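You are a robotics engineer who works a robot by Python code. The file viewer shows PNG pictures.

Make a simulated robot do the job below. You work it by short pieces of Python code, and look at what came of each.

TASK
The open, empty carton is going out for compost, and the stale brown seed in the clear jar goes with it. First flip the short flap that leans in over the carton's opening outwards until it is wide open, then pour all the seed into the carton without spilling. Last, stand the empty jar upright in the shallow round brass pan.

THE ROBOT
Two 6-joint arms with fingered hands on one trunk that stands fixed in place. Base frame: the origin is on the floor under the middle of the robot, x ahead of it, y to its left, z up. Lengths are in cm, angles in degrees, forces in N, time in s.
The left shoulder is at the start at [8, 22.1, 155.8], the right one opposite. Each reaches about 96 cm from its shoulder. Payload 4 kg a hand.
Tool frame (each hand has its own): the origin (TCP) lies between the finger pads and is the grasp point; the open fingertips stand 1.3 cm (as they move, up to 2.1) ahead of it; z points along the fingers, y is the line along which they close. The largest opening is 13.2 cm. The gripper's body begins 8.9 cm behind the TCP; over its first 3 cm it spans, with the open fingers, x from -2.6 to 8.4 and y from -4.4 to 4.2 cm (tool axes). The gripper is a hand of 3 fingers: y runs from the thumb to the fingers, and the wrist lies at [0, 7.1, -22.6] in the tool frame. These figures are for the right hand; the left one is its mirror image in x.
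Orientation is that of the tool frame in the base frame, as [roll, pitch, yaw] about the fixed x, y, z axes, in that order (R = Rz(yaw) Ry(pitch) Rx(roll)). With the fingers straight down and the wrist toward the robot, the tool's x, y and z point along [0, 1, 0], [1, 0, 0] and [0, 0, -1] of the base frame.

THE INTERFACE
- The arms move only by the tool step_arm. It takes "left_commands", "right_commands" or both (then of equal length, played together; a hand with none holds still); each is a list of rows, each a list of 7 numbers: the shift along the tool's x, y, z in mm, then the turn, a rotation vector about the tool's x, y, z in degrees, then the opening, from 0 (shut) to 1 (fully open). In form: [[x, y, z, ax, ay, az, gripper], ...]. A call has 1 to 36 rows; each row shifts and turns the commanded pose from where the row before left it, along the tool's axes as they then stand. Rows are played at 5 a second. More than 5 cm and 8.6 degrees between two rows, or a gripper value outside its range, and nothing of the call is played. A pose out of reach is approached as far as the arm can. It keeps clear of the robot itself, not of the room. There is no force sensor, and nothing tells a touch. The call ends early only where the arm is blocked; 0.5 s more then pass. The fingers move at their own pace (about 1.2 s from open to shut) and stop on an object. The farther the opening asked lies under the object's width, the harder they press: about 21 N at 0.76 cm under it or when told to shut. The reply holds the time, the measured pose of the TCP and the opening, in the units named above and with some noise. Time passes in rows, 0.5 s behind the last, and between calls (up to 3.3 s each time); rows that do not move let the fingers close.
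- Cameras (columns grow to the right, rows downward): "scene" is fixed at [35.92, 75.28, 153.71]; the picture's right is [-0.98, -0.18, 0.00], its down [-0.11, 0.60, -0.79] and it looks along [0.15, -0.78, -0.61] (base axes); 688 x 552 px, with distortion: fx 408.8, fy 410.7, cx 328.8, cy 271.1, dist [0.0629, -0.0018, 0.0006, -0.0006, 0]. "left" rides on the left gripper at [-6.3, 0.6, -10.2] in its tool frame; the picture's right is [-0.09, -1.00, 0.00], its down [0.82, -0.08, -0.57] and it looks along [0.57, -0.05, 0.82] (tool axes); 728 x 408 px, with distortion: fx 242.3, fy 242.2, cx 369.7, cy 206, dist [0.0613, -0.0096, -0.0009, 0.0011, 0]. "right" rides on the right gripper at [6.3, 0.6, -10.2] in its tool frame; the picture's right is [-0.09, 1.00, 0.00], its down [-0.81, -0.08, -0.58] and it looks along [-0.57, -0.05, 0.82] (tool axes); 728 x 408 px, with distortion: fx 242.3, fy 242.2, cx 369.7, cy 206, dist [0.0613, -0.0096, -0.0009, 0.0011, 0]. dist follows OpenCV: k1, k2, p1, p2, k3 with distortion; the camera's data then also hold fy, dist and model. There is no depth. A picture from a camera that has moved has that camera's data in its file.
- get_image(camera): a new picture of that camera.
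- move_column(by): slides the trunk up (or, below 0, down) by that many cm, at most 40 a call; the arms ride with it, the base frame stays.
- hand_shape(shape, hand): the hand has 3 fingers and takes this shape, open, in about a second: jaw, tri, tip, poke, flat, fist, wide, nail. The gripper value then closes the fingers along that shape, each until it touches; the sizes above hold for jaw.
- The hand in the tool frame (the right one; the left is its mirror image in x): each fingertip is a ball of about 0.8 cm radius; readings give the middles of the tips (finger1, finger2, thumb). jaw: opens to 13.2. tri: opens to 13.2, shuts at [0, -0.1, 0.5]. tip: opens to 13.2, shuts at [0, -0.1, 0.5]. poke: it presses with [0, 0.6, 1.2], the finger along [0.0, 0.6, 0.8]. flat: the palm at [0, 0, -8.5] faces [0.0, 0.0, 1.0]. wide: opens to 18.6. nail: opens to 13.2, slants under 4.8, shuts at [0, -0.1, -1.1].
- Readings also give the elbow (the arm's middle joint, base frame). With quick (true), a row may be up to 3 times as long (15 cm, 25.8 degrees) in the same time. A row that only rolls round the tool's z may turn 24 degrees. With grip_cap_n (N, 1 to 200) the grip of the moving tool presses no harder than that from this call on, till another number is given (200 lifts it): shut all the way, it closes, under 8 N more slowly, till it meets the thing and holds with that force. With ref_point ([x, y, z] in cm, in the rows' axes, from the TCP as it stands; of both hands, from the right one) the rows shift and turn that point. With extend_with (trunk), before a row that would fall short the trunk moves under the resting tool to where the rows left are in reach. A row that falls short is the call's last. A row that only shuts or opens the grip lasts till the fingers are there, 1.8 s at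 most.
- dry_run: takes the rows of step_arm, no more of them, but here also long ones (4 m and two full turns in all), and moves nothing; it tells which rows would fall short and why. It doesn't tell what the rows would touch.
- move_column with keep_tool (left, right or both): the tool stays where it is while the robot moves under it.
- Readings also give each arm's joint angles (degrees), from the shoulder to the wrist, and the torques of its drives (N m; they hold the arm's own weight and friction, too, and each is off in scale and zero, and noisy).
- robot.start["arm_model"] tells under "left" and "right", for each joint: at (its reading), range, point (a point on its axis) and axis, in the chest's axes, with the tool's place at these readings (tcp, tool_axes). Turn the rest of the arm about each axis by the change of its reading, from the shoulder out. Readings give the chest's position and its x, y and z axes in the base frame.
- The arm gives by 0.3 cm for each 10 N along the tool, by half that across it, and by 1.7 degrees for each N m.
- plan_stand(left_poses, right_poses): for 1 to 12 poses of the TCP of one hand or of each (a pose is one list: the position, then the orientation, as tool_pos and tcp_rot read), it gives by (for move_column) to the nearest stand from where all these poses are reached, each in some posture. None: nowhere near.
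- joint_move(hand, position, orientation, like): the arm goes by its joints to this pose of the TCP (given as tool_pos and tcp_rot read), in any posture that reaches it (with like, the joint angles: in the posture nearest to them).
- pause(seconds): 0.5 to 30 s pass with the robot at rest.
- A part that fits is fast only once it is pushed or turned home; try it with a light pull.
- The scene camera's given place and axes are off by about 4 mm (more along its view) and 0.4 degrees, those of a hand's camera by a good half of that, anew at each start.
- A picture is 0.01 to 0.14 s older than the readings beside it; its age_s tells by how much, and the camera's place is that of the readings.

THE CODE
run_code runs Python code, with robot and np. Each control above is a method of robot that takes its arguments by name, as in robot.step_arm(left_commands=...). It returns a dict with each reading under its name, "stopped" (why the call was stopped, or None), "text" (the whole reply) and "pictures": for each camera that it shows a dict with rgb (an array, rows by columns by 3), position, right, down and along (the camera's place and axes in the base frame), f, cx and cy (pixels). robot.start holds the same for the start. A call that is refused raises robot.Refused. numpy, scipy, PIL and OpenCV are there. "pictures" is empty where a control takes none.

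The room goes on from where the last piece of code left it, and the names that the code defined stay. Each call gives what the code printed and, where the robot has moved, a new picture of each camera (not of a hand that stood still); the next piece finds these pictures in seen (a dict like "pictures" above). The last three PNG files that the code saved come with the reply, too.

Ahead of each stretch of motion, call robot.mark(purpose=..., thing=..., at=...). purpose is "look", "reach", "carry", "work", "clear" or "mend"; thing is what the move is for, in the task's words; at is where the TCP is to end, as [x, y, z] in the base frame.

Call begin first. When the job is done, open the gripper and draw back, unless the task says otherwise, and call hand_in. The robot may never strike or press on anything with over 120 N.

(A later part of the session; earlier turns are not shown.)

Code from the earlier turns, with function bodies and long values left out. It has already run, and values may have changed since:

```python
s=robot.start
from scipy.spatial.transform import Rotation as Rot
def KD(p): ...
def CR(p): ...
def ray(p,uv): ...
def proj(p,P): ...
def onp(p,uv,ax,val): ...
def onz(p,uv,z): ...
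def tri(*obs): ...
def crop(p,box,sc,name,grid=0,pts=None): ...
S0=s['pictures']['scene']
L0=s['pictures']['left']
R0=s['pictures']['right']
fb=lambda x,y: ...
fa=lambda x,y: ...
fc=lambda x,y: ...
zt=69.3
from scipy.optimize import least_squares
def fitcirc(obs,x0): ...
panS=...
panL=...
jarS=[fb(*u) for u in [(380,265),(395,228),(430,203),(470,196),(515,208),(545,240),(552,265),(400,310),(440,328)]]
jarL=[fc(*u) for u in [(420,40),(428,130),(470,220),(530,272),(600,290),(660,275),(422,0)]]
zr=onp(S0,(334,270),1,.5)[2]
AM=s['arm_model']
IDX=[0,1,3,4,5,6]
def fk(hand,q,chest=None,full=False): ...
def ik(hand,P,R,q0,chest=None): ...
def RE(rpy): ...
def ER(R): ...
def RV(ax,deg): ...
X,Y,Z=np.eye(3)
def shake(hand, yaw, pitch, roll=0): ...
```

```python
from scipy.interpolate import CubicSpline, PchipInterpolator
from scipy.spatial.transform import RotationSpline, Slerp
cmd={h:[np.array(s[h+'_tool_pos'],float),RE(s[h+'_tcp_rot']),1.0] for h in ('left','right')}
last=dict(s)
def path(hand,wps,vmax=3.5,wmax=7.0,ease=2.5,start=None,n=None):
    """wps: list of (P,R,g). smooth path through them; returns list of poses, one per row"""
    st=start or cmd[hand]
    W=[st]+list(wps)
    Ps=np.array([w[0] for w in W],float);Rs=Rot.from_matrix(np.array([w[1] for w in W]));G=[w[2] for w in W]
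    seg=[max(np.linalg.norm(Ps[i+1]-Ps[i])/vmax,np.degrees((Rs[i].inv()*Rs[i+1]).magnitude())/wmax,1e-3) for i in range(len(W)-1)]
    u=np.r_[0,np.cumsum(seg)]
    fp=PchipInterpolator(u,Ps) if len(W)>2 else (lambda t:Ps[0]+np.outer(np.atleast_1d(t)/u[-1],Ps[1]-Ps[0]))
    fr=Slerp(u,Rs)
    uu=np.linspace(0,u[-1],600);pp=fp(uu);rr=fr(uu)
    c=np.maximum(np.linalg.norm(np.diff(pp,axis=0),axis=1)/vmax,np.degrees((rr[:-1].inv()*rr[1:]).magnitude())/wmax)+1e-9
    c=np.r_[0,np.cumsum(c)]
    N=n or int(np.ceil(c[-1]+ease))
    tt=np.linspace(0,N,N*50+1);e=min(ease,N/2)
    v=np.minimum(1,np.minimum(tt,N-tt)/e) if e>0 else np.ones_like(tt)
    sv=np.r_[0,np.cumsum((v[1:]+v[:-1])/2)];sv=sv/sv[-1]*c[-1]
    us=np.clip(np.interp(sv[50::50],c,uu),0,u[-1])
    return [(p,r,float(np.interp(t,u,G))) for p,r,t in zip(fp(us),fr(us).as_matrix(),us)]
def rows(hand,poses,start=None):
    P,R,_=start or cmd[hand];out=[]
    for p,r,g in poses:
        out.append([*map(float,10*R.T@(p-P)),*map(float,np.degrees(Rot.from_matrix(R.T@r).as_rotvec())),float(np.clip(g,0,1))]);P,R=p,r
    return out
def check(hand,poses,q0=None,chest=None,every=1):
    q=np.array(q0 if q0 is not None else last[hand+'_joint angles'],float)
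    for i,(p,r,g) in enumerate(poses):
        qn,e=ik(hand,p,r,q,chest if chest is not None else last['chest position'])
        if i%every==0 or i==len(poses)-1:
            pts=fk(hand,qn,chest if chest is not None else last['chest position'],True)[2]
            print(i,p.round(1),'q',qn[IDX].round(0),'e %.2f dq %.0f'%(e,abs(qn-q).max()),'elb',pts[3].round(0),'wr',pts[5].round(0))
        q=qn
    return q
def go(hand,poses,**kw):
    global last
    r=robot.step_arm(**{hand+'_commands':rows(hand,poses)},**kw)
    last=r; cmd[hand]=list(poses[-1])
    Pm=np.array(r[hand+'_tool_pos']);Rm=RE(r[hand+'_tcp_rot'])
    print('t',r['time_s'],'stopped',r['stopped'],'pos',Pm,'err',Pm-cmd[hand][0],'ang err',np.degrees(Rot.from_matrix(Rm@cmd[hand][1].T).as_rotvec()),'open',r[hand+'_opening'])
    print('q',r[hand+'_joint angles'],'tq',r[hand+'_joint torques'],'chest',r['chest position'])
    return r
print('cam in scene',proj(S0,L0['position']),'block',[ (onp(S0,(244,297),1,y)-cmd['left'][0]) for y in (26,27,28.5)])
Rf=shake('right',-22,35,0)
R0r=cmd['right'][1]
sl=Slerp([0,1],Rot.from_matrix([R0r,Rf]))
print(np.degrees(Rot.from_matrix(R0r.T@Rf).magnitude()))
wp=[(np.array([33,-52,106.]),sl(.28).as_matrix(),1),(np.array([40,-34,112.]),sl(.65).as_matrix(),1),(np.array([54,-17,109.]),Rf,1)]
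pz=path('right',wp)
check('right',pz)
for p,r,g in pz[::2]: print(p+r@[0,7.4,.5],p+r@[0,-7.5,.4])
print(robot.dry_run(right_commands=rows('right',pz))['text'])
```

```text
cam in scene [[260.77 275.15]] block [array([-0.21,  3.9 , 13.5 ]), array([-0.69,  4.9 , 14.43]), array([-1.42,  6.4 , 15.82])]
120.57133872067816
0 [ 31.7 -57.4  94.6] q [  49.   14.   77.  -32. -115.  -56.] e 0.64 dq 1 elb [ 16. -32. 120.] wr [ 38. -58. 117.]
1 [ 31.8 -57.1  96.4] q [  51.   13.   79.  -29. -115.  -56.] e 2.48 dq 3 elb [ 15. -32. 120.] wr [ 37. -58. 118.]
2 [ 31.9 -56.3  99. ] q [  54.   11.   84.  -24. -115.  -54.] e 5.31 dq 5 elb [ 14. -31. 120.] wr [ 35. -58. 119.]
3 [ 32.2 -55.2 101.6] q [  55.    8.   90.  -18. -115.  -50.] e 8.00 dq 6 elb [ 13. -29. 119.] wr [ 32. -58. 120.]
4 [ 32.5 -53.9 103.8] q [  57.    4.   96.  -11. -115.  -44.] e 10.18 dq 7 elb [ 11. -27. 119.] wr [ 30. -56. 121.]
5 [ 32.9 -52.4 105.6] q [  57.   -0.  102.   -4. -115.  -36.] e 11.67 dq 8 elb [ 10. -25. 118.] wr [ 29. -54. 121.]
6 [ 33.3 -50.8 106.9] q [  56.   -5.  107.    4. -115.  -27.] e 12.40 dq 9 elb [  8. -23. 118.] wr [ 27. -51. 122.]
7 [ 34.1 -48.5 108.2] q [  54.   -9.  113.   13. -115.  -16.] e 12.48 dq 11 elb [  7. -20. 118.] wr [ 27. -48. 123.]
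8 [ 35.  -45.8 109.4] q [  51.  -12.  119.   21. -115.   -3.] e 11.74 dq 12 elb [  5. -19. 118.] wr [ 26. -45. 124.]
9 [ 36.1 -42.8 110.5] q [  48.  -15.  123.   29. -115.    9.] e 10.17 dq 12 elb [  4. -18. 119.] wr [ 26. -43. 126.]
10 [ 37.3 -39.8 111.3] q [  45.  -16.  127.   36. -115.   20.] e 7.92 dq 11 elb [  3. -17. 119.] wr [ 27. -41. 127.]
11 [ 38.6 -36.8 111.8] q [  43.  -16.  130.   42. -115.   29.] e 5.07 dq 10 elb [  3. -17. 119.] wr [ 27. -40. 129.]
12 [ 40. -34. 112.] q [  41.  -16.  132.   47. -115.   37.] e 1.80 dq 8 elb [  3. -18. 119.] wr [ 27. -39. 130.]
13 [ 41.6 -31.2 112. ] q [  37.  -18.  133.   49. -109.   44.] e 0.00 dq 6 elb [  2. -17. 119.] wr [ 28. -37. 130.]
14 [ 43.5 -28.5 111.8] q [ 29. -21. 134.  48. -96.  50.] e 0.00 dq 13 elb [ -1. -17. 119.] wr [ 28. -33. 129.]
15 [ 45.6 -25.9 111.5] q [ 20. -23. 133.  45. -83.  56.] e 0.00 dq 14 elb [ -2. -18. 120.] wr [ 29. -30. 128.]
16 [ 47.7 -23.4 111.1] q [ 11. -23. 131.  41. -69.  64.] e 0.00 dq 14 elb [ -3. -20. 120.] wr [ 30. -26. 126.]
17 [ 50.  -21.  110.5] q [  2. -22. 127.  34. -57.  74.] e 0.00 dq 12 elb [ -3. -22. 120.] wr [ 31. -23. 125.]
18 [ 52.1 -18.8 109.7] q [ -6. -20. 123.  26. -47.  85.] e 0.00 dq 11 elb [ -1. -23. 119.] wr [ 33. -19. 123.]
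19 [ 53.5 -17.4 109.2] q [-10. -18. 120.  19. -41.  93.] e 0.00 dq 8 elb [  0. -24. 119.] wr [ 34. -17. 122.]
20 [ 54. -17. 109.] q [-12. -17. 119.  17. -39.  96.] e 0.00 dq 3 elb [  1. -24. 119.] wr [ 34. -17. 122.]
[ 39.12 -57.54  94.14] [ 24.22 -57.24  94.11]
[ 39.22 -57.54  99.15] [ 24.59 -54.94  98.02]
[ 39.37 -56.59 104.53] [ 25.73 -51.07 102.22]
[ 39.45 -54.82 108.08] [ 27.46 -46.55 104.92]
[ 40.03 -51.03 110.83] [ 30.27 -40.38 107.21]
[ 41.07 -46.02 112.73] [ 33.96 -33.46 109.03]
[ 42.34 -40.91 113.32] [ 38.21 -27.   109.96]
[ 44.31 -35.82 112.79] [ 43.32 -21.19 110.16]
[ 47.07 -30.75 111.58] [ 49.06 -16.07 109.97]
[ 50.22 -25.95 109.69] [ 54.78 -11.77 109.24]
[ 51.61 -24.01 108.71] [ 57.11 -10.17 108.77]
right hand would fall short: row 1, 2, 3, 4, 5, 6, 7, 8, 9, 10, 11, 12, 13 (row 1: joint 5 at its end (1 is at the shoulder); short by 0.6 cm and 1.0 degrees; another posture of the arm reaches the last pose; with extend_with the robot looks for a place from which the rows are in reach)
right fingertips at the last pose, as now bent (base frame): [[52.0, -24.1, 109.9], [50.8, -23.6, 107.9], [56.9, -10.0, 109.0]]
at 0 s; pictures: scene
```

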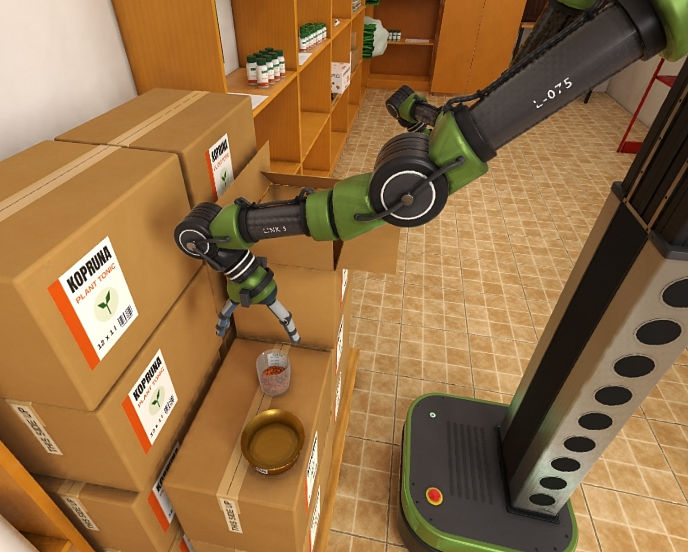

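```python
def jpath(hand,qs,Pend,Rend,g0=None,g1=None,vmax=3.8,wmax=7.5,ease=2.5,chest=None,start=None):
    """smooth joint-space spline through qs, FK offset blended out at both ends"""
    st=start or cmd[hand]; chest=chest if chest is not None else last['chest position']
    qs=np.array(qs,float); u=np.r_[0,np.cumsum(np.linalg.norm(np.diff(qs,axis=0),axis=1))];u/=u[-1]
    f=CubicSpline(u,qs,bc_type='natural')
    p0,r0=fk(hand,qs[0],chest);p1,r1=fk(hand,qs[-1],chest)
    dp0=st[0]-p0;dp1=Pend-p1
    w0=Rot.from_matrix(st[1]@r0.T).as_rotvec();w1=Rot.from_matrix(Rend@r1.T).as_rotvec()
    g0=st[2] if g0 is None else g0; g1=g0 if g1 is None else g1
    W=[]
    for t in np.linspace(0,1,41)[1:]:
        p,r=fk(hand,f(t),chest)
        W.append((p+(1-t)*dp0+t*dp1,Rot.from_rotvec((1-t)*w0+t*w1).as_matrix()@r,g0+(g1-g0)*t))
    return path(hand,W,vmax,wmax,ease,start=st)
q0=np.array(last['right_joint angles'])
Pe=np.array([53,-17,108.]);Rf=shake('right',-22,35,0)
q1,e=ik('right',Pe,Rf,[-12,-17,0,119,17,-39,96]);print(q1,e)
qm=(q0+q1)/2+np.array([4,-5,0,6,0,0,0])
pz=jpath('right',[q0,qm,q1],Pe,Rf)
check('right',pz)
for p,r,g in pz: print(p+r@[1.2,7.4,.5],p+r@[-1.2,7.4,.5],p+r@[0,-7.5,.4],p+r@[-6,0,-14])
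print(robot.dry_run(right_commands=rows('right',pz))['text'])
```

```text
[-12.19 -18.77   0.   118.27  17.21 -37.27  95.29] 3.0287748652213376e-14
0 [ 32.1 -57.5  93.8] q [  48.   14.   77.  -32. -114.  -55.] e 0.00 dq 2 elb [ 16. -31. 120.] wr [ 39. -57. 116.]
1 [ 33.5 -57.3  93.6] q [  47.   12.   78.  -31. -112.  -51.] e 0.00 dq 4 elb [ 16. -31. 120.] wr [ 39. -56. 116.]
2 [ 35.6 -57.   93.3] q [  45.   10.   81.  -28. -109.  -44.] e 0.00 dq 7 elb [ 15. -29. 120.] wr [ 40. -54. 116.]
3 [ 37.8 -56.5  93.4] q [  42.    8.   84.  -26. -105.  -37.] e 0.00 dq 7 elb [ 14. -28. 119.] wr [ 40. -51. 116.]
4 [ 40.  -55.8  93.8] q [  40.    6.   87.  -24. -101.  -29.] e 0.00 dq 7 elb [ 14. -27. 119.] wr [ 40. -49. 116.]
5 [ 42.  -54.8  94.4] q [ 38.   3.  89. -21. -98. -22.] e 0.00 dq 7 elb [ 13. -26. 119.] wr [ 40. -47. 117.]
6 [ 43.9 -53.7  95.2] q [ 35.   1.  92. -19. -94. -15.] e 0.00 dq 7 elb [ 12. -25. 118.] wr [ 40. -45. 117.]
7 [ 45.7 -52.4  96.2] q [ 33.  -1.  95. -17. -90.  -8.] e 0.00 dq 7 elb [ 11. -24. 118.] wr [ 40. -43. 117.]
8 [ 47.3 -50.9  97.4] q [ 30.  -3.  97. -14. -87.  -1.] e 0.00 dq 7 elb [ 10. -23. 118.] wr [ 39. -40. 117.]
9 [ 48.7 -49.3  98.6] q [ 28.  -4.  99. -12. -83.   6.] e 0.00 dq 7 elb [  9. -23. 118.] wr [ 39. -38. 117.]
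10 [ 49.9 -47.5  99.8] q [ 25.  -6. 102. -10. -79.  13.] e 0.00 dq 7 elb [  8. -22. 118.] wr [ 39. -36. 118.]
11 [ 51.  -45.6 100.9] q [ 22.  -8. 104.  -7. -76.  20.] e 0.00 dq 7 elb [  7. -22. 118.] wr [ 39. -35. 118.]
12 [ 51.9 -43.5 102. ] q [ 19.  -9. 105.  -5. -72.  27.] e 0.00 dq 7 elb [  6. -21. 118.] wr [ 38. -33. 118.]
13 [ 52.6 -41.4 103. ] q [ 16. -10. 107.  -3. -69.  34.] e 0.00 dq 7 elb [  5. -21. 118.] wr [ 38. -31. 118.]
14 [ 53.3 -39.1 103.9] q [ 13. -11. 109.  -1. -65.  41.] e 0.00 dq 7 elb [  4. -21. 118.] wr [ 38. -29. 119.]
15 [ 53.7 -36.8 104.7] q [ 10. -13. 110.   2. -62.  47.] e 0.00 dq 7 elb [  4. -21. 118.] wr [ 37. -27. 119.]
16 [ 54.1 -34.4 105.4] q [  7. -14. 111.   4. -58.  54.] e 0.00 dq 7 elb [  3. -21. 118.] wr [ 37. -26. 119.]
17 [ 54.3 -32.  105.9] q [  4. -14. 113.   6. -55.  60.] e 0.00 dq 6 elb [  2. -22. 119.] wr [ 37. -24. 120.]
18 [ 54.3 -29.5 106.4] q [  1. -15. 114.   8. -52.  67.] e 0.00 dq 6 elb [  2. -22. 119.] wr [ 36. -23. 120.]
19 [ 54.3 -26.9 106.8] q [ -1. -16. 115.  10. -49.  73.] e 0.00 dq 6 elb [  1. -22. 119.] wr [ 36. -21. 120.]
20 [ 54.1 -24.3 107.1] q [ -4. -17. 116.  12. -46.  79.] e 0.00 dq 6 elb [  1. -23. 119.] wr [ 35. -20. 120.]
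21 [ 53.8 -21.7 107.4] q [ -7. -18. 117.  14. -43.  85.] e 0.00 dq 6 elb [  0. -23. 119.] wr [ 34. -19. 121.]
22 [ 53.4 -19.1 107.7] q [-10. -18. 118.  16. -40.  91.] e 0.00 dq 6 elb [ -0. -23. 119.] wr [ 34. -18. 121.]
23 [ 53.1 -17.5 107.9] q [-12. -19. 118.  17. -38.  94.] e 0.00 dq 3 elb [ -0. -24. 119.] wr [ 33. -17. 121.]
24 [ 53. -17. 108.] q [-12. -19. 118.  17. -37.  95.] e 0.00 dq 1 elb [ -0. -24. 119.] wr [ 33. -17. 121.]
[ 39.56 -56.3   93.42] [ 39.55 -58.7   93.47] [ 24.65 -57.43  93.35] [ 31.93 -63.17 107.96]
[ 40.91 -56.31  93.42] [ 40.86 -58.7   93.6 ] [ 26.01 -57.25  92.7 ] [ 32.51 -62.21 107.96]
[ 43.05 -56.2   93.72] [ 42.9  -58.56  94.11] [ 28.23 -56.82  91.88] [ 33.34 -60.6  107.98]
[ 45.22 -55.89  94.43] [ 44.95 -58.2   94.98] [ 30.62 -56.18  91.25] [ 34.08 -58.79 108.  ]
[ 47.26 -55.37  95.5 ] [ 46.83 -57.63  96.17] [ 33.04 -55.33  90.88] [ 34.72 -56.9  108.04]
[ 49.1  -54.66  96.87] [ 48.49 -56.86  97.61] [ 35.46 -54.26  90.76] [ 35.26 -54.93 108.06]
[ 50.71 -53.76  98.47] [ 49.91 -55.9   99.22] [ 37.85 -52.97  90.87] [ 35.73 -52.89 108.05]
[ 52.04 -52.7  100.23] [ 51.05 -54.77 100.93] [ 40.19 -51.47  91.2 ] [ 36.15 -50.79 108.02]
[ 53.11 -51.5  102.06] [ 51.93 -53.51 102.65] [ 42.45 -49.75  91.72] [ 36.56 -48.64 107.95]
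[ 53.89 -50.19 103.88] [ 52.55 -52.13 104.32] [ 44.61 -47.83  92.4 ] [ 36.95 -46.44 107.86]
[ 54.43 -48.78 105.61] [ 52.94 -50.65 105.85] [ 46.65 -45.71  93.22] [ 37.37 -44.17 107.75]
[ 54.74 -47.3  107.19] [ 53.14 -49.09 107.19] [ 48.56 -43.41  94.15] [ 37.81 -41.83 107.62]
[ 54.87 -45.76 108.55] [ 53.2  -47.46 108.29] [ 50.32 -40.92  95.16] [ 38.27 -39.42 107.5 ]
[ 54.85 -44.16 109.66] [ 53.14 -45.75 109.12] [ 51.9  -38.29  96.23] [ 38.74 -36.93 107.4 ]
[ 54.72 -42.51 110.48] [ 53.   -43.98 109.67] [ 53.27 -35.53  97.35] [ 39.2  -34.38 107.35]
[ 54.49 -40.81 111.03] [ 52.8  -42.12 109.95] [ 54.44 -32.67  98.49] [ 39.61 -31.76 107.37]
[ 54.21 -39.03 111.31] [ 52.56 -40.17 109.99] [ 55.38 -29.75  99.65] [ 39.95 -29.09 107.47]
[ 53.88 -37.18 111.34] [ 52.29 -38.11 109.8 ] [ 56.1  -26.79 100.82] [ 40.21 -26.39 107.66]
[ 53.52 -35.22 111.15] [ 52.   -35.93 109.44] [ 56.59 -23.81 102.01] [ 40.35 -23.68 107.98]
[ 53.13 -33.15 110.8 ] [ 51.68 -33.62 108.94] [ 56.88 -20.84 103.2 ] [ 40.37 -20.98 108.4 ]
[ 52.7  -30.96 110.31] [ 51.31 -31.17 108.37] [ 56.94 -17.9  104.4 ] [ 40.25 -18.32 108.96]
[ 52.23 -28.64 109.75] [ 50.9  -28.59 107.76] [ 56.8  -15.02 105.61] [ 39.98 -15.72 109.64]
[ 51.73 -26.32 109.18] [ 50.43 -26.01 107.18] [ 56.5  -12.35 106.78] [ 39.6  -13.34 110.4 ]
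[ 51.37 -24.79 108.82] [ 50.09 -24.33 106.84] [ 56.22 -10.71 107.52] [ 39.29 -11.89 110.93]
[ 51.25 -24.27 108.7 ] [ 49.97 -23.76 106.73] [ 56.11 -10.17 107.77] [ 39.18 -11.41 111.12]
every row is in reach
right fingertips at the last pose, as now bent (base frame): [[51.0, -24.1, 108.9], [49.8, -23.6, 107.0], [55.9, -10.0, 108.0]]
at 0 s; pictures: scene
```

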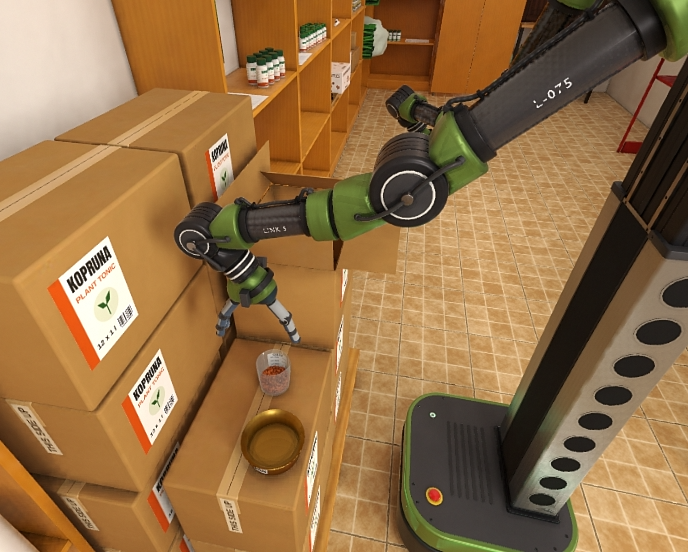

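```python
def obox(lo,hi): 
    lo=np.array(lo,float);hi=np.array(hi,float);return ((lo+hi)/2,np.eye(3),(hi-lo)/2)
def flapbox(hinge,axis,d,L,w):
    axis=np.array(axis,float);d=np.array(d,float);d/=np.linalg.norm(d)
    return (np.array(hinge,float)+d*L/2,np.array([axis,d,np.cross(axis,d)]).T,np.array([w/2,L/2,.2]))
def rflap(th): return flapbox((62.5,-40.4,96),X,(0,np.cos(np.radians(th)),np.sin(np.radians(th))),14,27.6)
OB=dict(wn=obox((48.5,-40.6,69),(49,.6,96)),wf=obox((76,-40.6,69),(76.5,.6,96)),wl=obox((48.5,.1,69),(76.5,.6,96)),wr=obox((48.5,-40.6,69),(76.5,-40.1,96)),
 fn=flapbox((48.7,-20,96),Y,(-1,0,.09),14.2,41),ff=flapbox((76.2,-20,96),Y,(0,0,1),14.2,41),fl=flapbox((62.5,.5,96),X,(0,.2,1),14,27.6),fr=rflap(40),
 table=obox((48.9,-41,0),(76,41.2,69.3)),stack=obox((76.5,-42,0),(105,42,124)))
def handpts(hand,g=1):
    sx=1 if hand=='right' else -1
    ty=.8+6.6*g; ky=4+2.7*g; P=[]
    for x,sg in ((1.2,1),(-1.2,1),(0,-1)):
        a=np.array([x,sg*ty,.5]);b=np.array([x,sg*ky,-4.5]);c=np.array([x,sg*2.8,-9])
        for t in np.linspace(0,1,4): P.append((*(a+(b-a)*t),.9+.3*t))
        for t in np.linspace(.33,1,3): P.append((*(b+(c-b)*t),1.3))
    P+=[(0,0,-12.5,4.6),(0,2.5,-17,4.2),(0,7.1,-22.6,5.5),(sx*6.3,.6,-10.6,2.3),(-sx*5,.8,-14.5,2.2),(sx*5,.8,-14.5,2.2)]
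    return np.array(P)
def sd(P,b):
    q=np.abs((P-b[0])@b[1])-b[2]; return np.linalg.norm(np.maximum(q,0),axis=1)+np.minimum(q.max(1),0)
def clear(hand,poses,skip=(),extra=None,q0=None,chest=None,verbose=True):
    q=np.array(q0 if q0 is not None else last[hand+'_joint angles'],float);ch=chest if chest is not None else last['chest position'];out=[]
    for i,(p,r,g) in enumerate(poses):
        H=handpts(hand,g)
        if extra is not None: H=np.vstack([H,extra])
        W=H[:,:3]@r.T+p;rad=H[:,3]
        qn,e=ik(hand,p,r,q,ch);pts=fk(hand,qn,ch,True)[2]
        A=np.array([pts[3]+(pts[5]-pts[3])*t for t in np.linspace(0,1,8)])
        W=np.vstack([W,A]);rad=np.r_[rad,np.linspace(7.5,5,8)]
        d={k:sd(W,b)-rad for k,b in OB.items() if k not in skip}
        k=min(d,key=lambda k:d[k].min());out.append(d[k].min())
        if verbose: print(i,p.round(1),'q',qn[IDX].round(0),'e%.1f dq%.0f'%(e,abs(qn-q).max()),'clr %.1f %s #%d'%(d[k].min(),k,d[k].argmin()))
        q=qn
    return min(out),q
Pe=np.array([53,-18,109.]);Rf=shake('right',-22,35,0)
q1,e=ik('right',Pe,Rf,q1)
qa=np.array([39,-4,0,108,-17,-88,-10.]);qb=np.array([15,-14,0,124,2,-62,45.])
print(fk('right',qa)[0],fk('right',qb)[0])
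pz=jpath('right',[q0,qa,qb,q1],Pe,Rf)
clear('right',pz)
```

```text
[ 43.59 -57.13 104.64] [ 53.38 -40.34 116.57]
0 [ 32.  -57.6  94. ] q [  49.   14.   77.  -32. -114.  -55.] e0.0 dq2 clr 10.6 fn #24
1 [ 32.8 -58.   94.1] q [  48.   12.   79.  -31. -112.  -52.] e0.0 dq3 clr 10.1 fn #24
2 [ 34.2 -58.4  94.5] q [  47.   10.   83.  -29. -109.  -47.] e0.0 dq5 clr 9.6 fn #24
3 [ 35.6 -58.8  95.3] q [  46.    8.   87.  -28. -106.  -41.] e0.0 dq5 clr 9.2 fn #24
4 [ 37.1 -59.   96.5] q [  45.    5.   91.  -26. -103.  -36.] e0.0 dq6 clr 9.0 fn #24
5 [ 38.6 -59.   97.9] q [ 44.   3.  95. -24. -99. -30.] e0.0 dq6 clr 9.0 fn #24
6 [ 40.1 -58.8  99.6] q [ 43.   1.  99. -22. -96. -25.] e0.0 dq6 clr 9.2 fn #24
7 [ 41.6 -58.3 101.4] q [ 41.  -1. 102. -20. -93. -19.] e0.0 dq6 clr 9.6 fn #24
8 [ 43.1 -57.6 103.5] q [ 40.  -3. 106. -18. -90. -13.] e0.0 dq6 clr 10.4 fn #24
9 [ 44.6 -56.6 105.6] q [ 38.  -4. 109. -16. -86.  -7.] e0.0 dq6 clr 11.4 fn #24
10 [ 46.1 -55.3 107.7] q [ 36.  -6. 112. -14. -83.  -0.] e0.0 dq6 clr 11.9 fn #17
11 [ 47.5 -53.8 109.8] q [ 33.  -7. 115. -12. -80.   6.] e0.0 dq6 clr 11.4 fn #17
12 [ 48.8 -52.  111.6] q [ 30.  -9. 117. -10. -77.  12.] e0.0 dq6 clr 11.1 fn #17
13 [ 50.  -50.  113.3] q [ 28. -10. 119.  -7. -74.  19.] e0.0 dq7 clr 11.3 fn #17
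14 [ 51.  -47.8 114.6] q [ 25. -11. 121.  -5. -71.  25.] e0.0 dq7 clr 10.3 fr #17
15 [ 52.  -45.4 115.7] q [ 21. -12. 122.  -3. -68.  32.] e0.0 dq7 clr 9.3 fr #17
16 [ 52.8 -43.  116.3] q [ 18. -13. 123.  -0. -65.  38.] e0.0 dq7 clr 8.1 fr #17
17 [ 53.5 -40.4 116.5] q [ 15. -14. 124.   2. -62.  45.] e0.0 dq6 clr 6.7 fr #17
18 [ 54.  -37.7 116.3] q [ 12. -15. 124.   4. -59.  51.] e0.0 dq6 clr 5.8 fr #15
19 [ 54.4 -35.  115.8] q [  8. -15. 124.   7. -56.  58.] e0.0 dq6 clr 4.9 fr #14
20 [ 54.6 -32.1 114.9] q [  5. -16. 124.   9. -53.  64.] e0.0 dq6 clr 5.5 fr #14
21 [ 54.7 -29.2 113.9] q [  2. -17. 123.  11. -50.  70.] e0.0 dq6 clr 7.5 fr #14
22 [ 54.5 -26.3 112.7] q [ -1. -17. 122.  13. -47.  76.] e0.0 dq6 clr 8.3 fr #7
23 [ 54.2 -23.3 111.4] q [ -4. -18. 122.  16. -44.  82.] e0.0 dq6 clr 5.5 fr #7
24 [ 53.6 -20.4 110.1] q [ -7. -18. 121.  18. -42.  88.] e0.0 dq6 clr 4.1 fr #7
25 [ 53.2 -18.6 109.3] q [ -9. -19. 120.  19. -40.  92.] e0.0 dq4 clr 4.4 fr #7
26 [ 53. -18. 109.] q [-10. -19. 120.  20. -39.  93.] e0.0 dq1 clr 4.7 fr #7
at 0 s; pictures: none, as the robot has not moved
```

```python
d=robot.dry_run(right_commands=rows('right',pz));print(d['text'])
if 'every row is in reach' in d['text']:
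    robot.mark(purpose='reach',thing='short flap that leans in',at=Pe.tolist())
    r=go('right',pz)
```

```text
every row is in reach
right fingertips at the last pose, as now bent (base frame): [[51.0, -25.1, 109.9], [49.8, -24.6, 108.0], [55.9, -11.0, 109.0]]
t 6.8 stopped None pos [ 52.77 -17.82 109.25] err [-0.23  0.18  0.25] ang err [-0.26 -0.33  0.04] open 13.17
q [-10.7, -19.9, 0.0, 121.0, 18.7, -39.0, 93.3] tq [-0.48, 3.05, -0.55, 8.23, -0.1, 0.93, -0.34] chest [0.45, 0.01, 155.84]
at 7 s; pictures: scene, right
```

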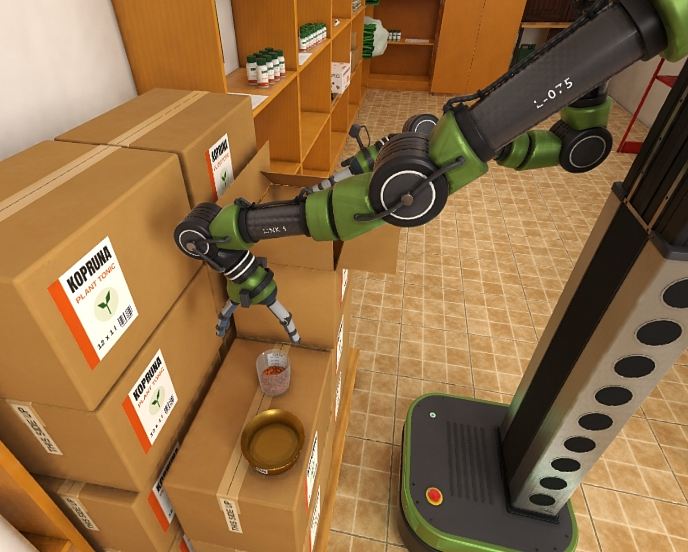

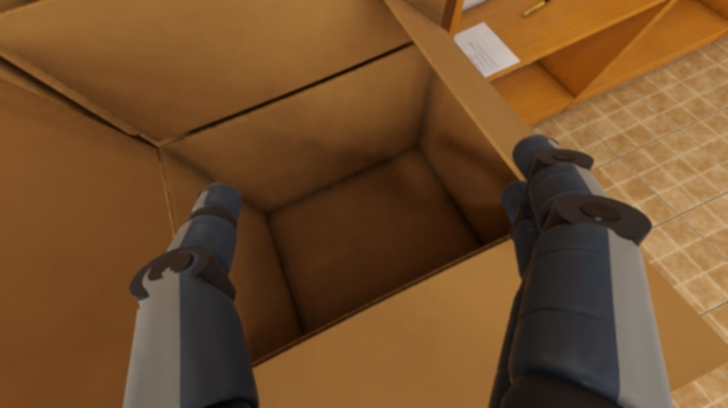

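```python
R1=seen['right'];S1=seen['scene']
def line(a,b,n=14): return np.linspace(a,b,n)
def fl_pts(th,L=14):
    c,sn=np.cos(np.radians(th)),np.sin(np.radians(th))
    h0=np.array([48.7,-40.4,96]);h1=np.array([76.3,-40.4,96]);d=np.array([0,c,sn])*L
    return np.vstack([line(h0,h1),line(h0+d,h1+d),line(h0,h0+d,7),line(h1,h1+d,7)])
rim=np.vstack([line([48.7,.5,96],[48.7,-40.4,96],20),line([76.3,.5,96],[76.3,-40.4,96],20),line([48.7,.5,96],[76.3,.5,96])])
crop(R1,(0,0,728,408),2,'a.png',50,np.vstack([rim,fl_pts(40)]))
crop(R1,(350,0,620,260),5,'b.png',20)
print('far right corner',tri((S1,(271.5,183.3)),(R1,(413,43))))
print('far-left corner',onz(R1,(158,146),96),'near rim',onz(R1,(253,364),96),onz(R1,(508,238),96))
print('floor',[onz(R1,u,69.6) for u in [(270,213),(418,147),(305,333),(483,245)]])
print('left flap', onp(R1,(0,55),0,76))
```

```text
far right corner (array([ 72.66, -31.71,  99.71]), [1.0, 1.0])
far-left corner [75.32  1.12 96.  ] near rim [48.22 -3.49 96.  ] [ 48.05 -29.1   96.  ]
floor [array([75.07, -0.02, 69.6 ]), array([ 75.02, -37.61,  69.6 ]), array([48.97,  0.61, 69.6 ]), array([ 48.85, -37.82,  69.6 ])]
left flap [ 76.     2.27 107.54]
at 7 s; pictures: a.png, b.png
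```

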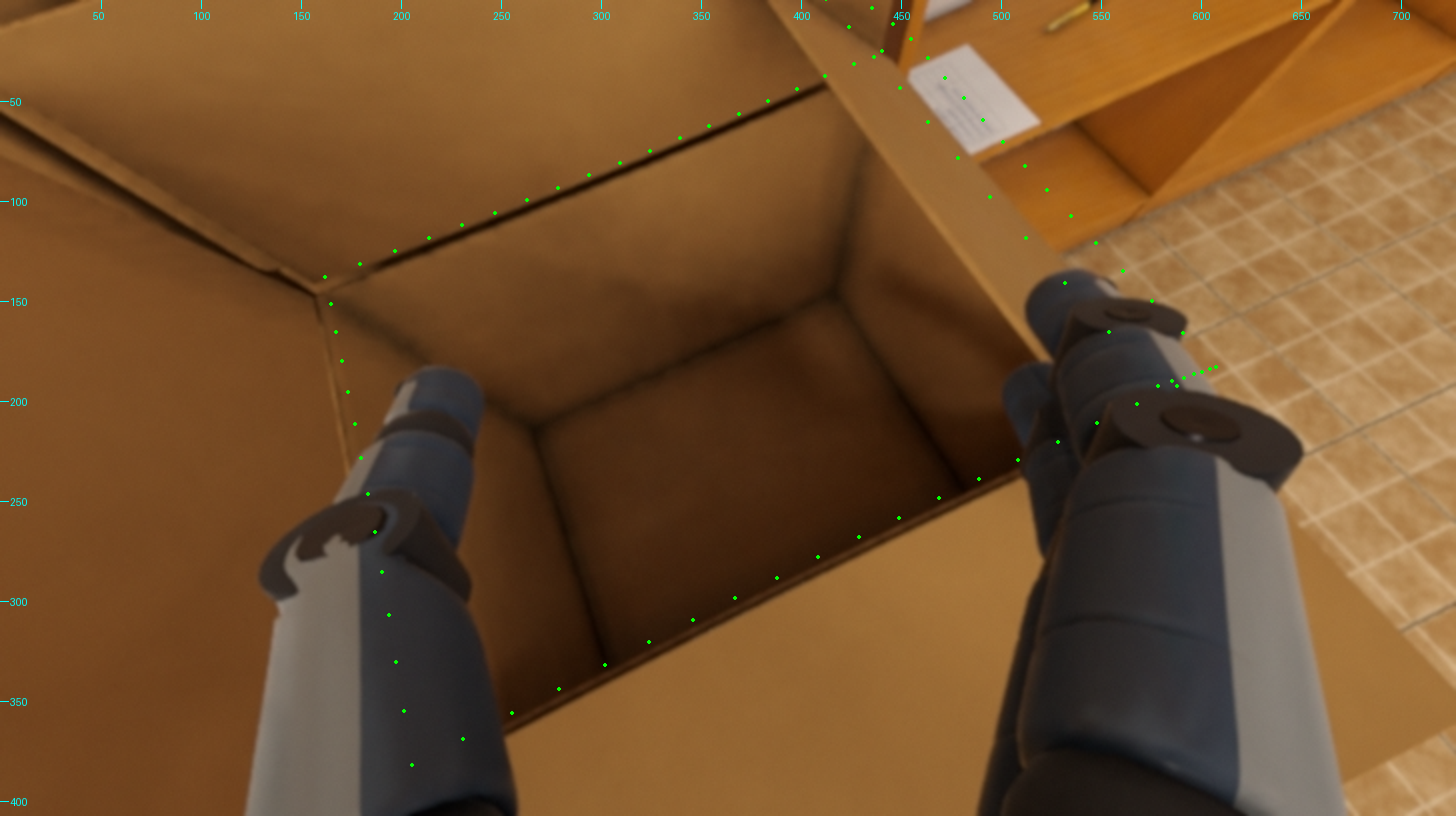

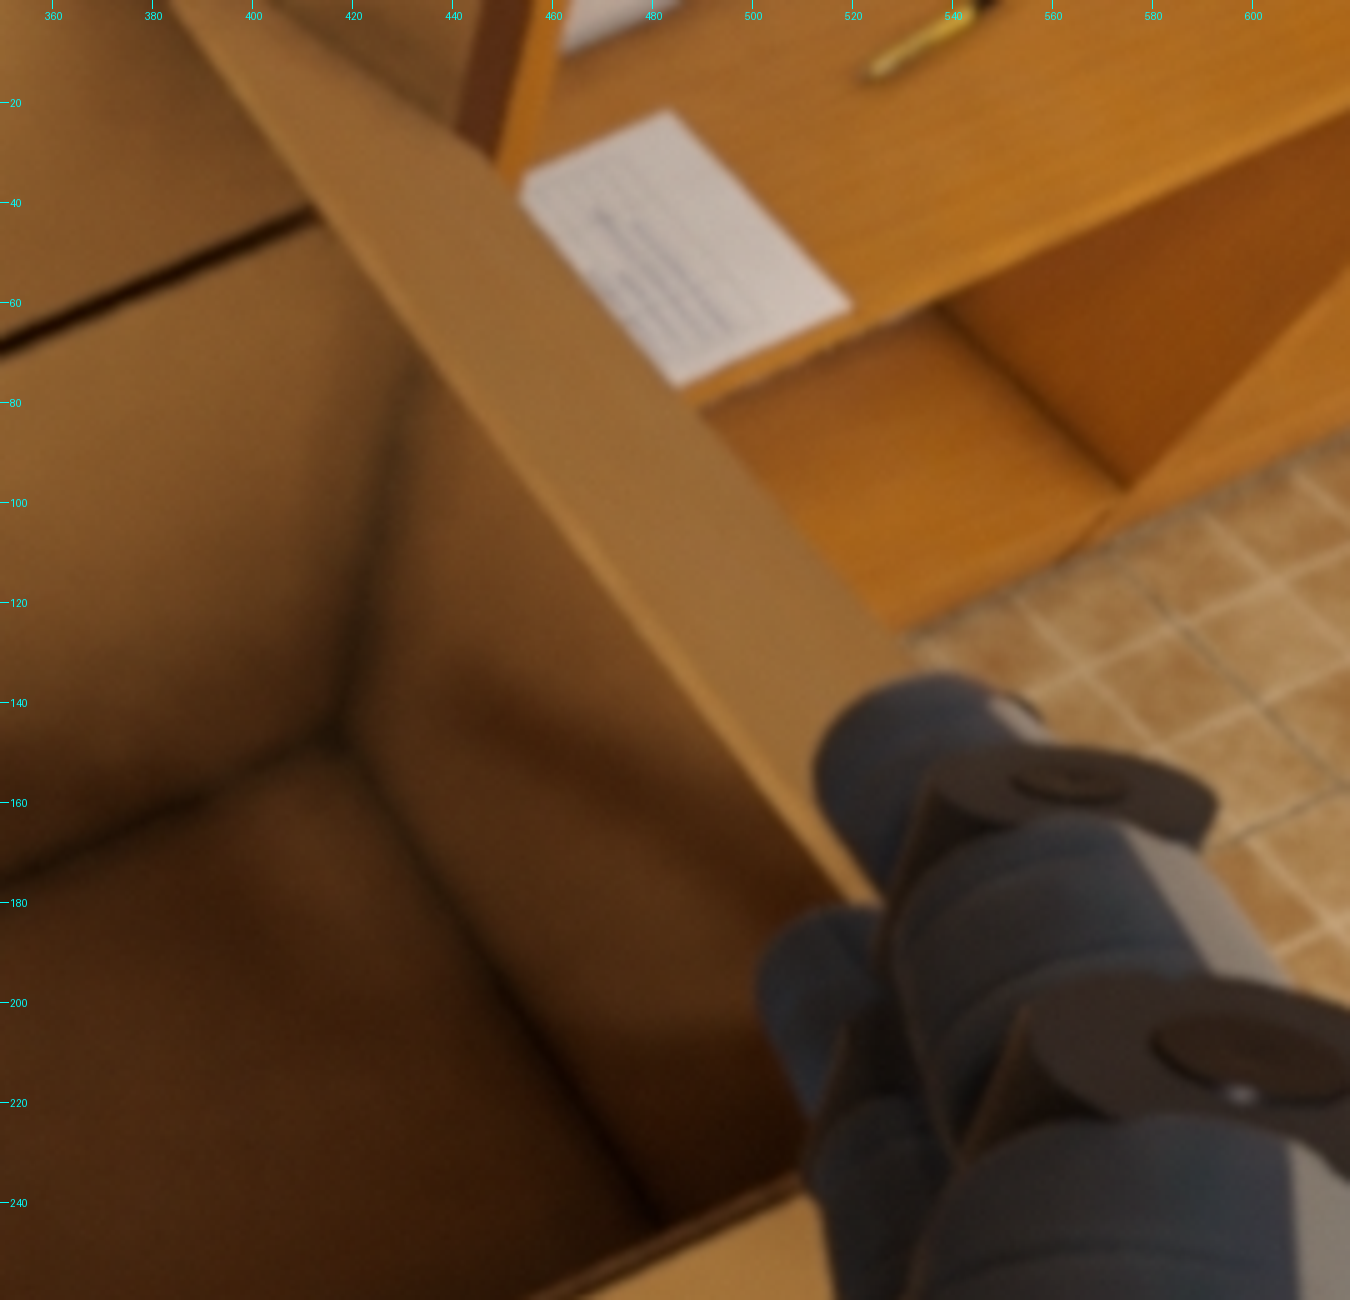

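```python
def plane(p,a,b):
    o,d1=ray(p,a);_,d2=ray(p,b);n=np.cross(d1,d2);n/=np.linalg.norm(n);return n,n@o
def lineat(p1,p2,xs):
    return [np.linalg.solve(np.array([p1[0],p2[0],X]),[p1[1],p2[1],x]) for x in xs]
print('free edge',lineat(plane(S0,(260,170.7),(340,178.2)),plane(R1,(387,1),(523,178)),[49,62,75]))
print('hinge',lineat(plane(S0,(274,183.7),(320,188)),plane(R1,(453,39),(532,131)),[49,62,75]))
print('hinge far end',tri((S0,(271.5,183.3)),(R1,(446,31))))
print('near hinge',onz(R1,(253,364),95.6),onz(R1,(508,238),95.6))
print('near flap corner',onz(R1,(728,362),96.5),onz(R1,(670,392),96.5),onz(R1,(650,262),96.3))
print('left corner',tri((S0,(334,270)),(S0,(334,270.01))) if 0 else '', onz(R1,(158,146),95.6))
```

```text
free edge [array([ 49.  , -26.54, 106.35]), array([ 62.  , -26.43, 106.54]), array([ 75.  , -26.33, 106.74])]
hinge [array([ 49.  , -36.39,  98.05]), array([ 62.  , -36.33,  98.17]), array([ 75.  , -36.26,  98.3 ])]
hinge far end (array([ 75.13, -38.24,  96.76]), [0.67, 0.67])
near hinge [48.22 -3.27 95.6 ] [ 48.05 -29.31  95.6 ]
near flap corner [ 34.31 -36.68  96.5 ] [ 34.35 -31.81  96.5 ] [ 41.6  -37.76  96.3 ]
left corner  [75.77  1.41 95.6 ]
at 7 s; pictures: none, as the robot has not moved
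```

```python
HY,HZ=-38.4,96.2
def rflap(th): return flapbox((62,HY,HZ),X,(0,np.cos(np.radians(th)),np.sin(np.radians(th))),13.8,27.4)
OB.update(wn=obox((48.1,-38.6,69),(48.8,1.2,96)),wf=obox((75.1,-38.6,69),(75.9,1.2,96)),wl=obox((48.1,.4,69),(75.9,1.2,96)),wr=obox((48.1,-38.6,69),(75.9,-37.8,96)),
 fn=flapbox((48.3,-18.6,96),Y,(-1,0,.08),14.2,39.5),ff=flapbox((75.5,-18.6,96),Y,(0,0,1),14.2,39.5),fl=flapbox((62,.9,96),X,(0,.2,1),14,27.6),fr=rflap(40))
TIP=np.array([0,7.4,.5])
def tippose(th,r,R,x=57.):
    p=np.array([x,HY+r*np.cos(np.radians(th)),HZ+r*np.sin(np.radians(th))]);return (p-R@TIP,R,1.)
def Rth(th):
    f=np.clip((th-30)/130,0,1); return shake('right',-30,30+5*f,30*f)
Ra=Rth(0)
wp=[(np.array([55,-23.3,103.6])-Ra@TIP,Slerp([0,1],Rot.from_matrix([Rf,Ra]))(.7).as_matrix(),1.),tippose(19,13,Ra,56.7),tippose(25,11.2,Ra)]
pa=path('right',wp,vmax=2.4,wmax=5,ease=1.5)
_,qq=clear('right',pa)
arc=[tippose(t,11,Rth(t)) for t in np.arange(32,121,8)]
pb=path('right',arc,vmax=1.9,wmax=5,ease=1.5,start=pa[-1])
_,qq=clear('right',pb,skip=('fr',),q0=qq)
# which part of the hand leads, and the flap angle that results
for p,r,g in pb+[tippose(t,11,Rth(t)) for t in (130,145,160,165)]:
    H=handpts('right');W=H[:,:3]@r.T+p
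    for th in np.arange(200,20,-.5):
        d=sd(W,rflap(th))-H[:,3]
        if d.min()<0: print(th,d.argmin(),end=' | ');break
```

```text
0 [ 53.6 -17.7 108.6] q [-11. -18. 119.  18. -38.  94.] e0.0 dq2 clr 3.1 fr #7
1 [ 55.1 -17.1 107.3] q [-12. -16. 114.  14. -35.  98.] e0.0 dq4 clr 3.2 fr #7
2 [ 56.7 -16.7 105.8] q [-14. -13. 109.  10. -31. 101.] e0.0 dq5 clr 3.3 fr #0
3 [ 58.2 -16.7 104.1] q [-15. -11. 103.   5. -26. 106.] e0.0 dq6 clr 3.1 fr #0
4 [ 59.2 -17.4 102.2] q [-14.  -9.  98.   4. -22. 106.] e0.0 dq5 clr 2.9 fr #0
5 [ 59.9 -18.9 100.8] q [-12.  -9.  95.   8. -19. 102.] e0.0 dq4 clr 2.7 fr #1
6 [ 60.3 -20.9 100.9] q [ -8.  -8.  95.  16. -20.  93.] e0.0 dq9 clr 1.2 fr #2
7 [ 60.3 -21.6 101.2] q [ -7.  -9.  95.  19. -20.  90.] e0.0 dq3 clr 0.5 fr #2
0 [ 60.3 -22.  101.6] q [ -7.  -9.  96.  20. -21.  89.] e0.0 dq1 clr 6.0 fn #25
1 [ 60.4 -22.9 103. ] q [ -5.  -9.  99.  21. -23.  88.] e0.0 dq2 clr 7.4 fn #25
2 [ 60.5 -23.9 104.4] q [ -3.  -9. 101.  23. -25.  88.] e0.0 dq2 clr 8.9 fn #25
3 [ 60.6 -25.1 105.6] q [ -1.  -9. 103.  26. -27.  87.] e0.0 dq2 clr 9.3 wr #7
4 [ 60.7 -26.5 106.7] q [  1.  -9. 105.  29. -28.  85.] e0.0 dq3 clr 9.3 ff #14
5 [ 60.8 -27.9 107.6] q [  4.  -9. 106.  32. -30.  84.] e0.0 dq3 clr 9.1 ff #14
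6 [ 60.9 -29.5 108.3] q [  6.  -9. 107.  35. -31.  82.] e0.0 dq3 clr 8.9 ff #14
7 [ 61.  -31.2 108.8] q [  9.  -8. 107.  38. -32.  80.] e0.0 dq3 clr 8.7 ff #14
8 [ 61.1 -32.9 109. ] q [ 12.  -8. 107.  42. -33.  78.] e0.0 dq4 clr 8.5 ff #14
9 [ 61.2 -34.6 109. ] q [ 15.  -7. 106.  46. -34.  76.] e0.0 dq4 clr 8.4 ff #14
10 [ 61.2 -36.3 108.8] q [ 17.  -6. 105.  49. -35.  74.] e0.0 dq4 clr 8.2 ff #14
11 [ 61.3 -37.9 108.4] q [ 20.  -6. 103.  53. -35.  72.] e0.0 dq4 clr 8.0 ff #14
12 [ 61.4 -38.4 108.2] q [ 20.  -5. 102.  54. -35.  71.] e0.0 dq1 clr 8.0 ff #14
40.0 2 | 46.0 2 | 53.5 0 | 61.5 0 | 69.0 0 | 76.5 0 | 84.5 0 | 92.0 0 | 100.0 0 | 107.5 0 | 115.5 0 | 123.0 0 | 125.5 0 | 136.5 7 | 153.0 7 | 169.0 7 | 174.5 7 |
at 7 s; pictures: none, as the robot has not moved
```

```python
d=robot.dry_run(right_commands=rows('right',pa+pb));print(d['text'])
if 'every row is in reach' in d['text']:
    robot.mark(purpose='reach',thing='short flap that leans in',at=pa[-1][0].tolist())
    r=go('right',pa)
    robot.mark(purpose='work',thing='short flap that leans in',at=pb[-1][0].tolist())
    r=go('right',pb)
```

```text
every row is in reach
right fingertips at the last pose, as now bent (base frame): [[57.2, -44.4, 107.0], [56.5, -43.1, 105.1], [66.2, -33.1, 110.5]]
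t 8.8 stopped None pos [ 60.1  -21.42 101.5 ] err [-0.23  0.2   0.32] ang err [-0.11 -0.28  0.19] open 13.17
q [-7.8, -9.3, 0.0, 96.6, 17.1, -20.3, 91.6] tq [-0.46, 6.26, -0.38, 8.11, -0.36, 1.0, -0.27] chest [0.48, -0.0, 155.84]
t 11.8 stopped None pos [ 61.11 -38.23 108.53] err [-0.24  0.19  0.34] ang err [ 0.07 -0.23  0.12] open 13.18
q [20.4, -6.2, 0.0, 103.8, 54.2, -35.2, 71.0] tq [-0.31, 8.2, -0.54, 7.64, 0.17, 0.62, -0.27] chest [0.48, -0.03, 155.91]
at 12 s; pictures: scene, right
```

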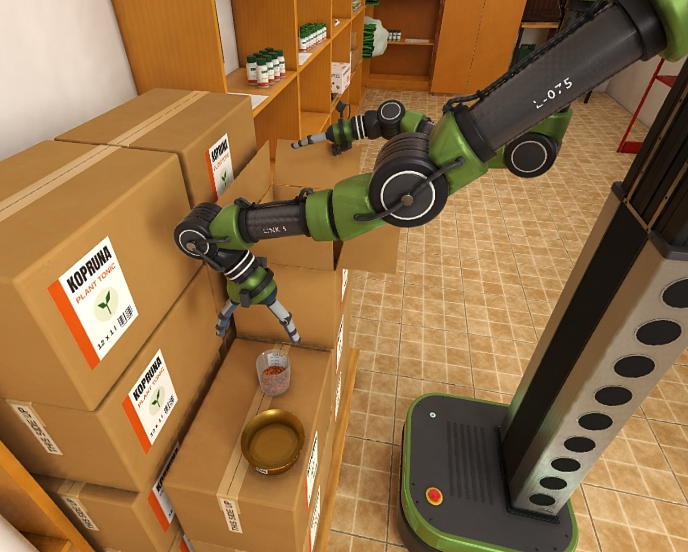

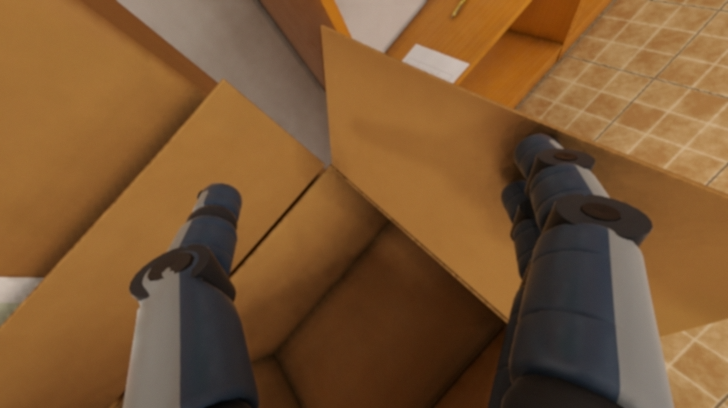

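```python
R2=seen['right'];S2=seen['scene']
print('far corner of hinge',tri((S2,(272,183.3)),(R2,(330,165))), tri((R1,(446,31)),(R2,(330,165))))
print('flap far tip',tri((S2,(277,140)),(R2,(322,27))), onp(R2,(322,27),0,75.3))
print('long flap corner',tri((S2,(268.3,139.5)),(R2,(223,80))))
print('hinge pts',onz(R2,(330,165),96),onz(R2,(505,322),96))
crop(S2,(230,110,410,290),6,'a.png',10)
crop(S0,(230,110,410,290),6,'b.png',10)
```

```text
far corner of hinge (array([ 74.77, -38.02,  97.07]), [0.61, 0.61]) (array([ 74.61, -37.98,  96.34]), [0.0, 0.0])
flap far tip (array([ 74.66, -45.62, 107.77]), [0.62, 0.62]) [ 75.3  -45.85 106.7 ]
long flap corner (array([ 74.72, -37.7 , 110.58]), [0.73, 0.73])
hinge pts [ 74.91 -37.98  96.  ] [ 52.06 -37.79  96.  ]
at 12 s; pictures: a.png, b.png
```

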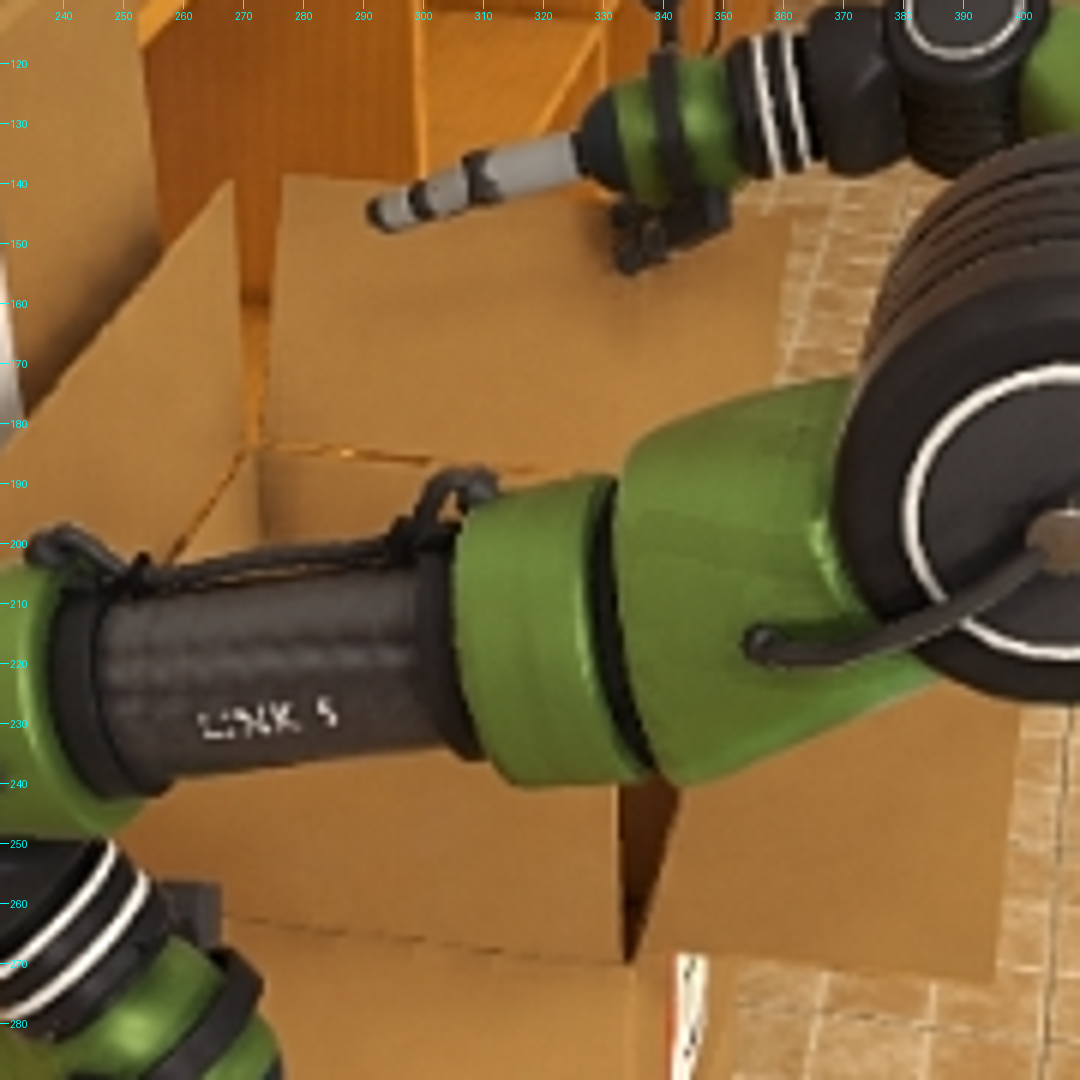

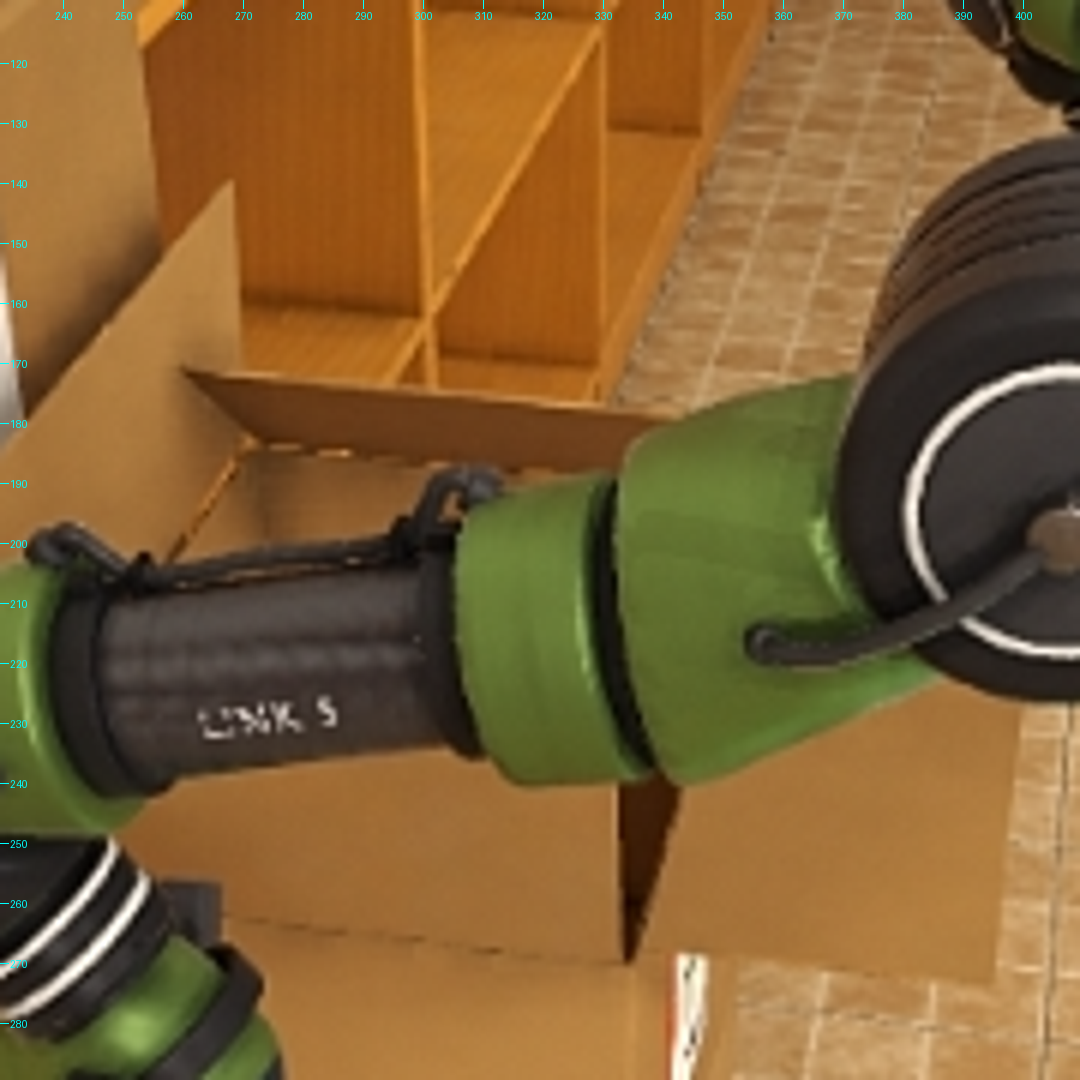

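```python
HY=-38.2
arc=[tippose(t,10.8,Rth(t)) for t in np.arange(128,161,8)]
pc=path('right',arc,vmax=1.6,wmax=5,ease=1.5)
_,qq=clear('right',pc,skip=('fr',))
d=robot.dry_run(right_commands=rows('right',pc));print(d['text'])
if 'every row is in reach' in d['text']:
    robot.mark(purpose='work',thing='short flap that leans in',at=pc[-1][0].tolist())
    r=go('right',pc)
```

```text
0 [ 61.4 -38.8 107.9] q [ 21.  -5. 102.  56. -35.  70.] e0.0 dq2 clr 7.9 ff #14
1 [ 61.4 -39.8 107.2] q [ 22.  -5. 100.  59. -34.  68.] e0.0 dq3 clr 7.8 ff #14
2 [ 61.5 -40.9 106.5] q [ 24.  -4.  98.  62. -34.  65.] e0.0 dq3 clr 7.7 ff #14
3 [ 61.6 -41.9 105.6] q [ 25.  -3.  95.  66. -34.  63.] e0.0 dq4 clr 7.6 ff #14
4 [ 61.6 -42.7 104.6] q [ 26.  -2.  93.  69. -33.  60.] e0.0 dq4 clr 7.5 ff #14
5 [ 61.7 -43.4 103.6] q [ 27.  -2.  90.  73. -32.  57.] e0.0 dq4 clr 7.4 ff #14
6 [ 61.7 -43.7 103.2] q [ 27.  -2.  89.  74. -32.  56.] e0.0 dq1 clr 7.4 ff #14
every row is in reach
right fingertips at the last pose, as now bent (base frame): [[57.1, -49.0, 101.0], [56.6, -47.4, 99.3], [66.9, -39.1, 106.4]]
t 14.1 stopped None pos [ 61.5  -43.6  103.53] err [-0.19  0.06  0.32] ang err [-0.42 -0.02  0.2 ] open 13.18
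q [26.9, -2.4, 0.0, 91.1, 73.2, -32.5, 57.1] tq [-1.14, 8.49, -0.46, 8.07, 0.13, 0.46, -0.23] chest [0.48, -0.04, 155.91]
at 14 s; pictures: scene, right
```

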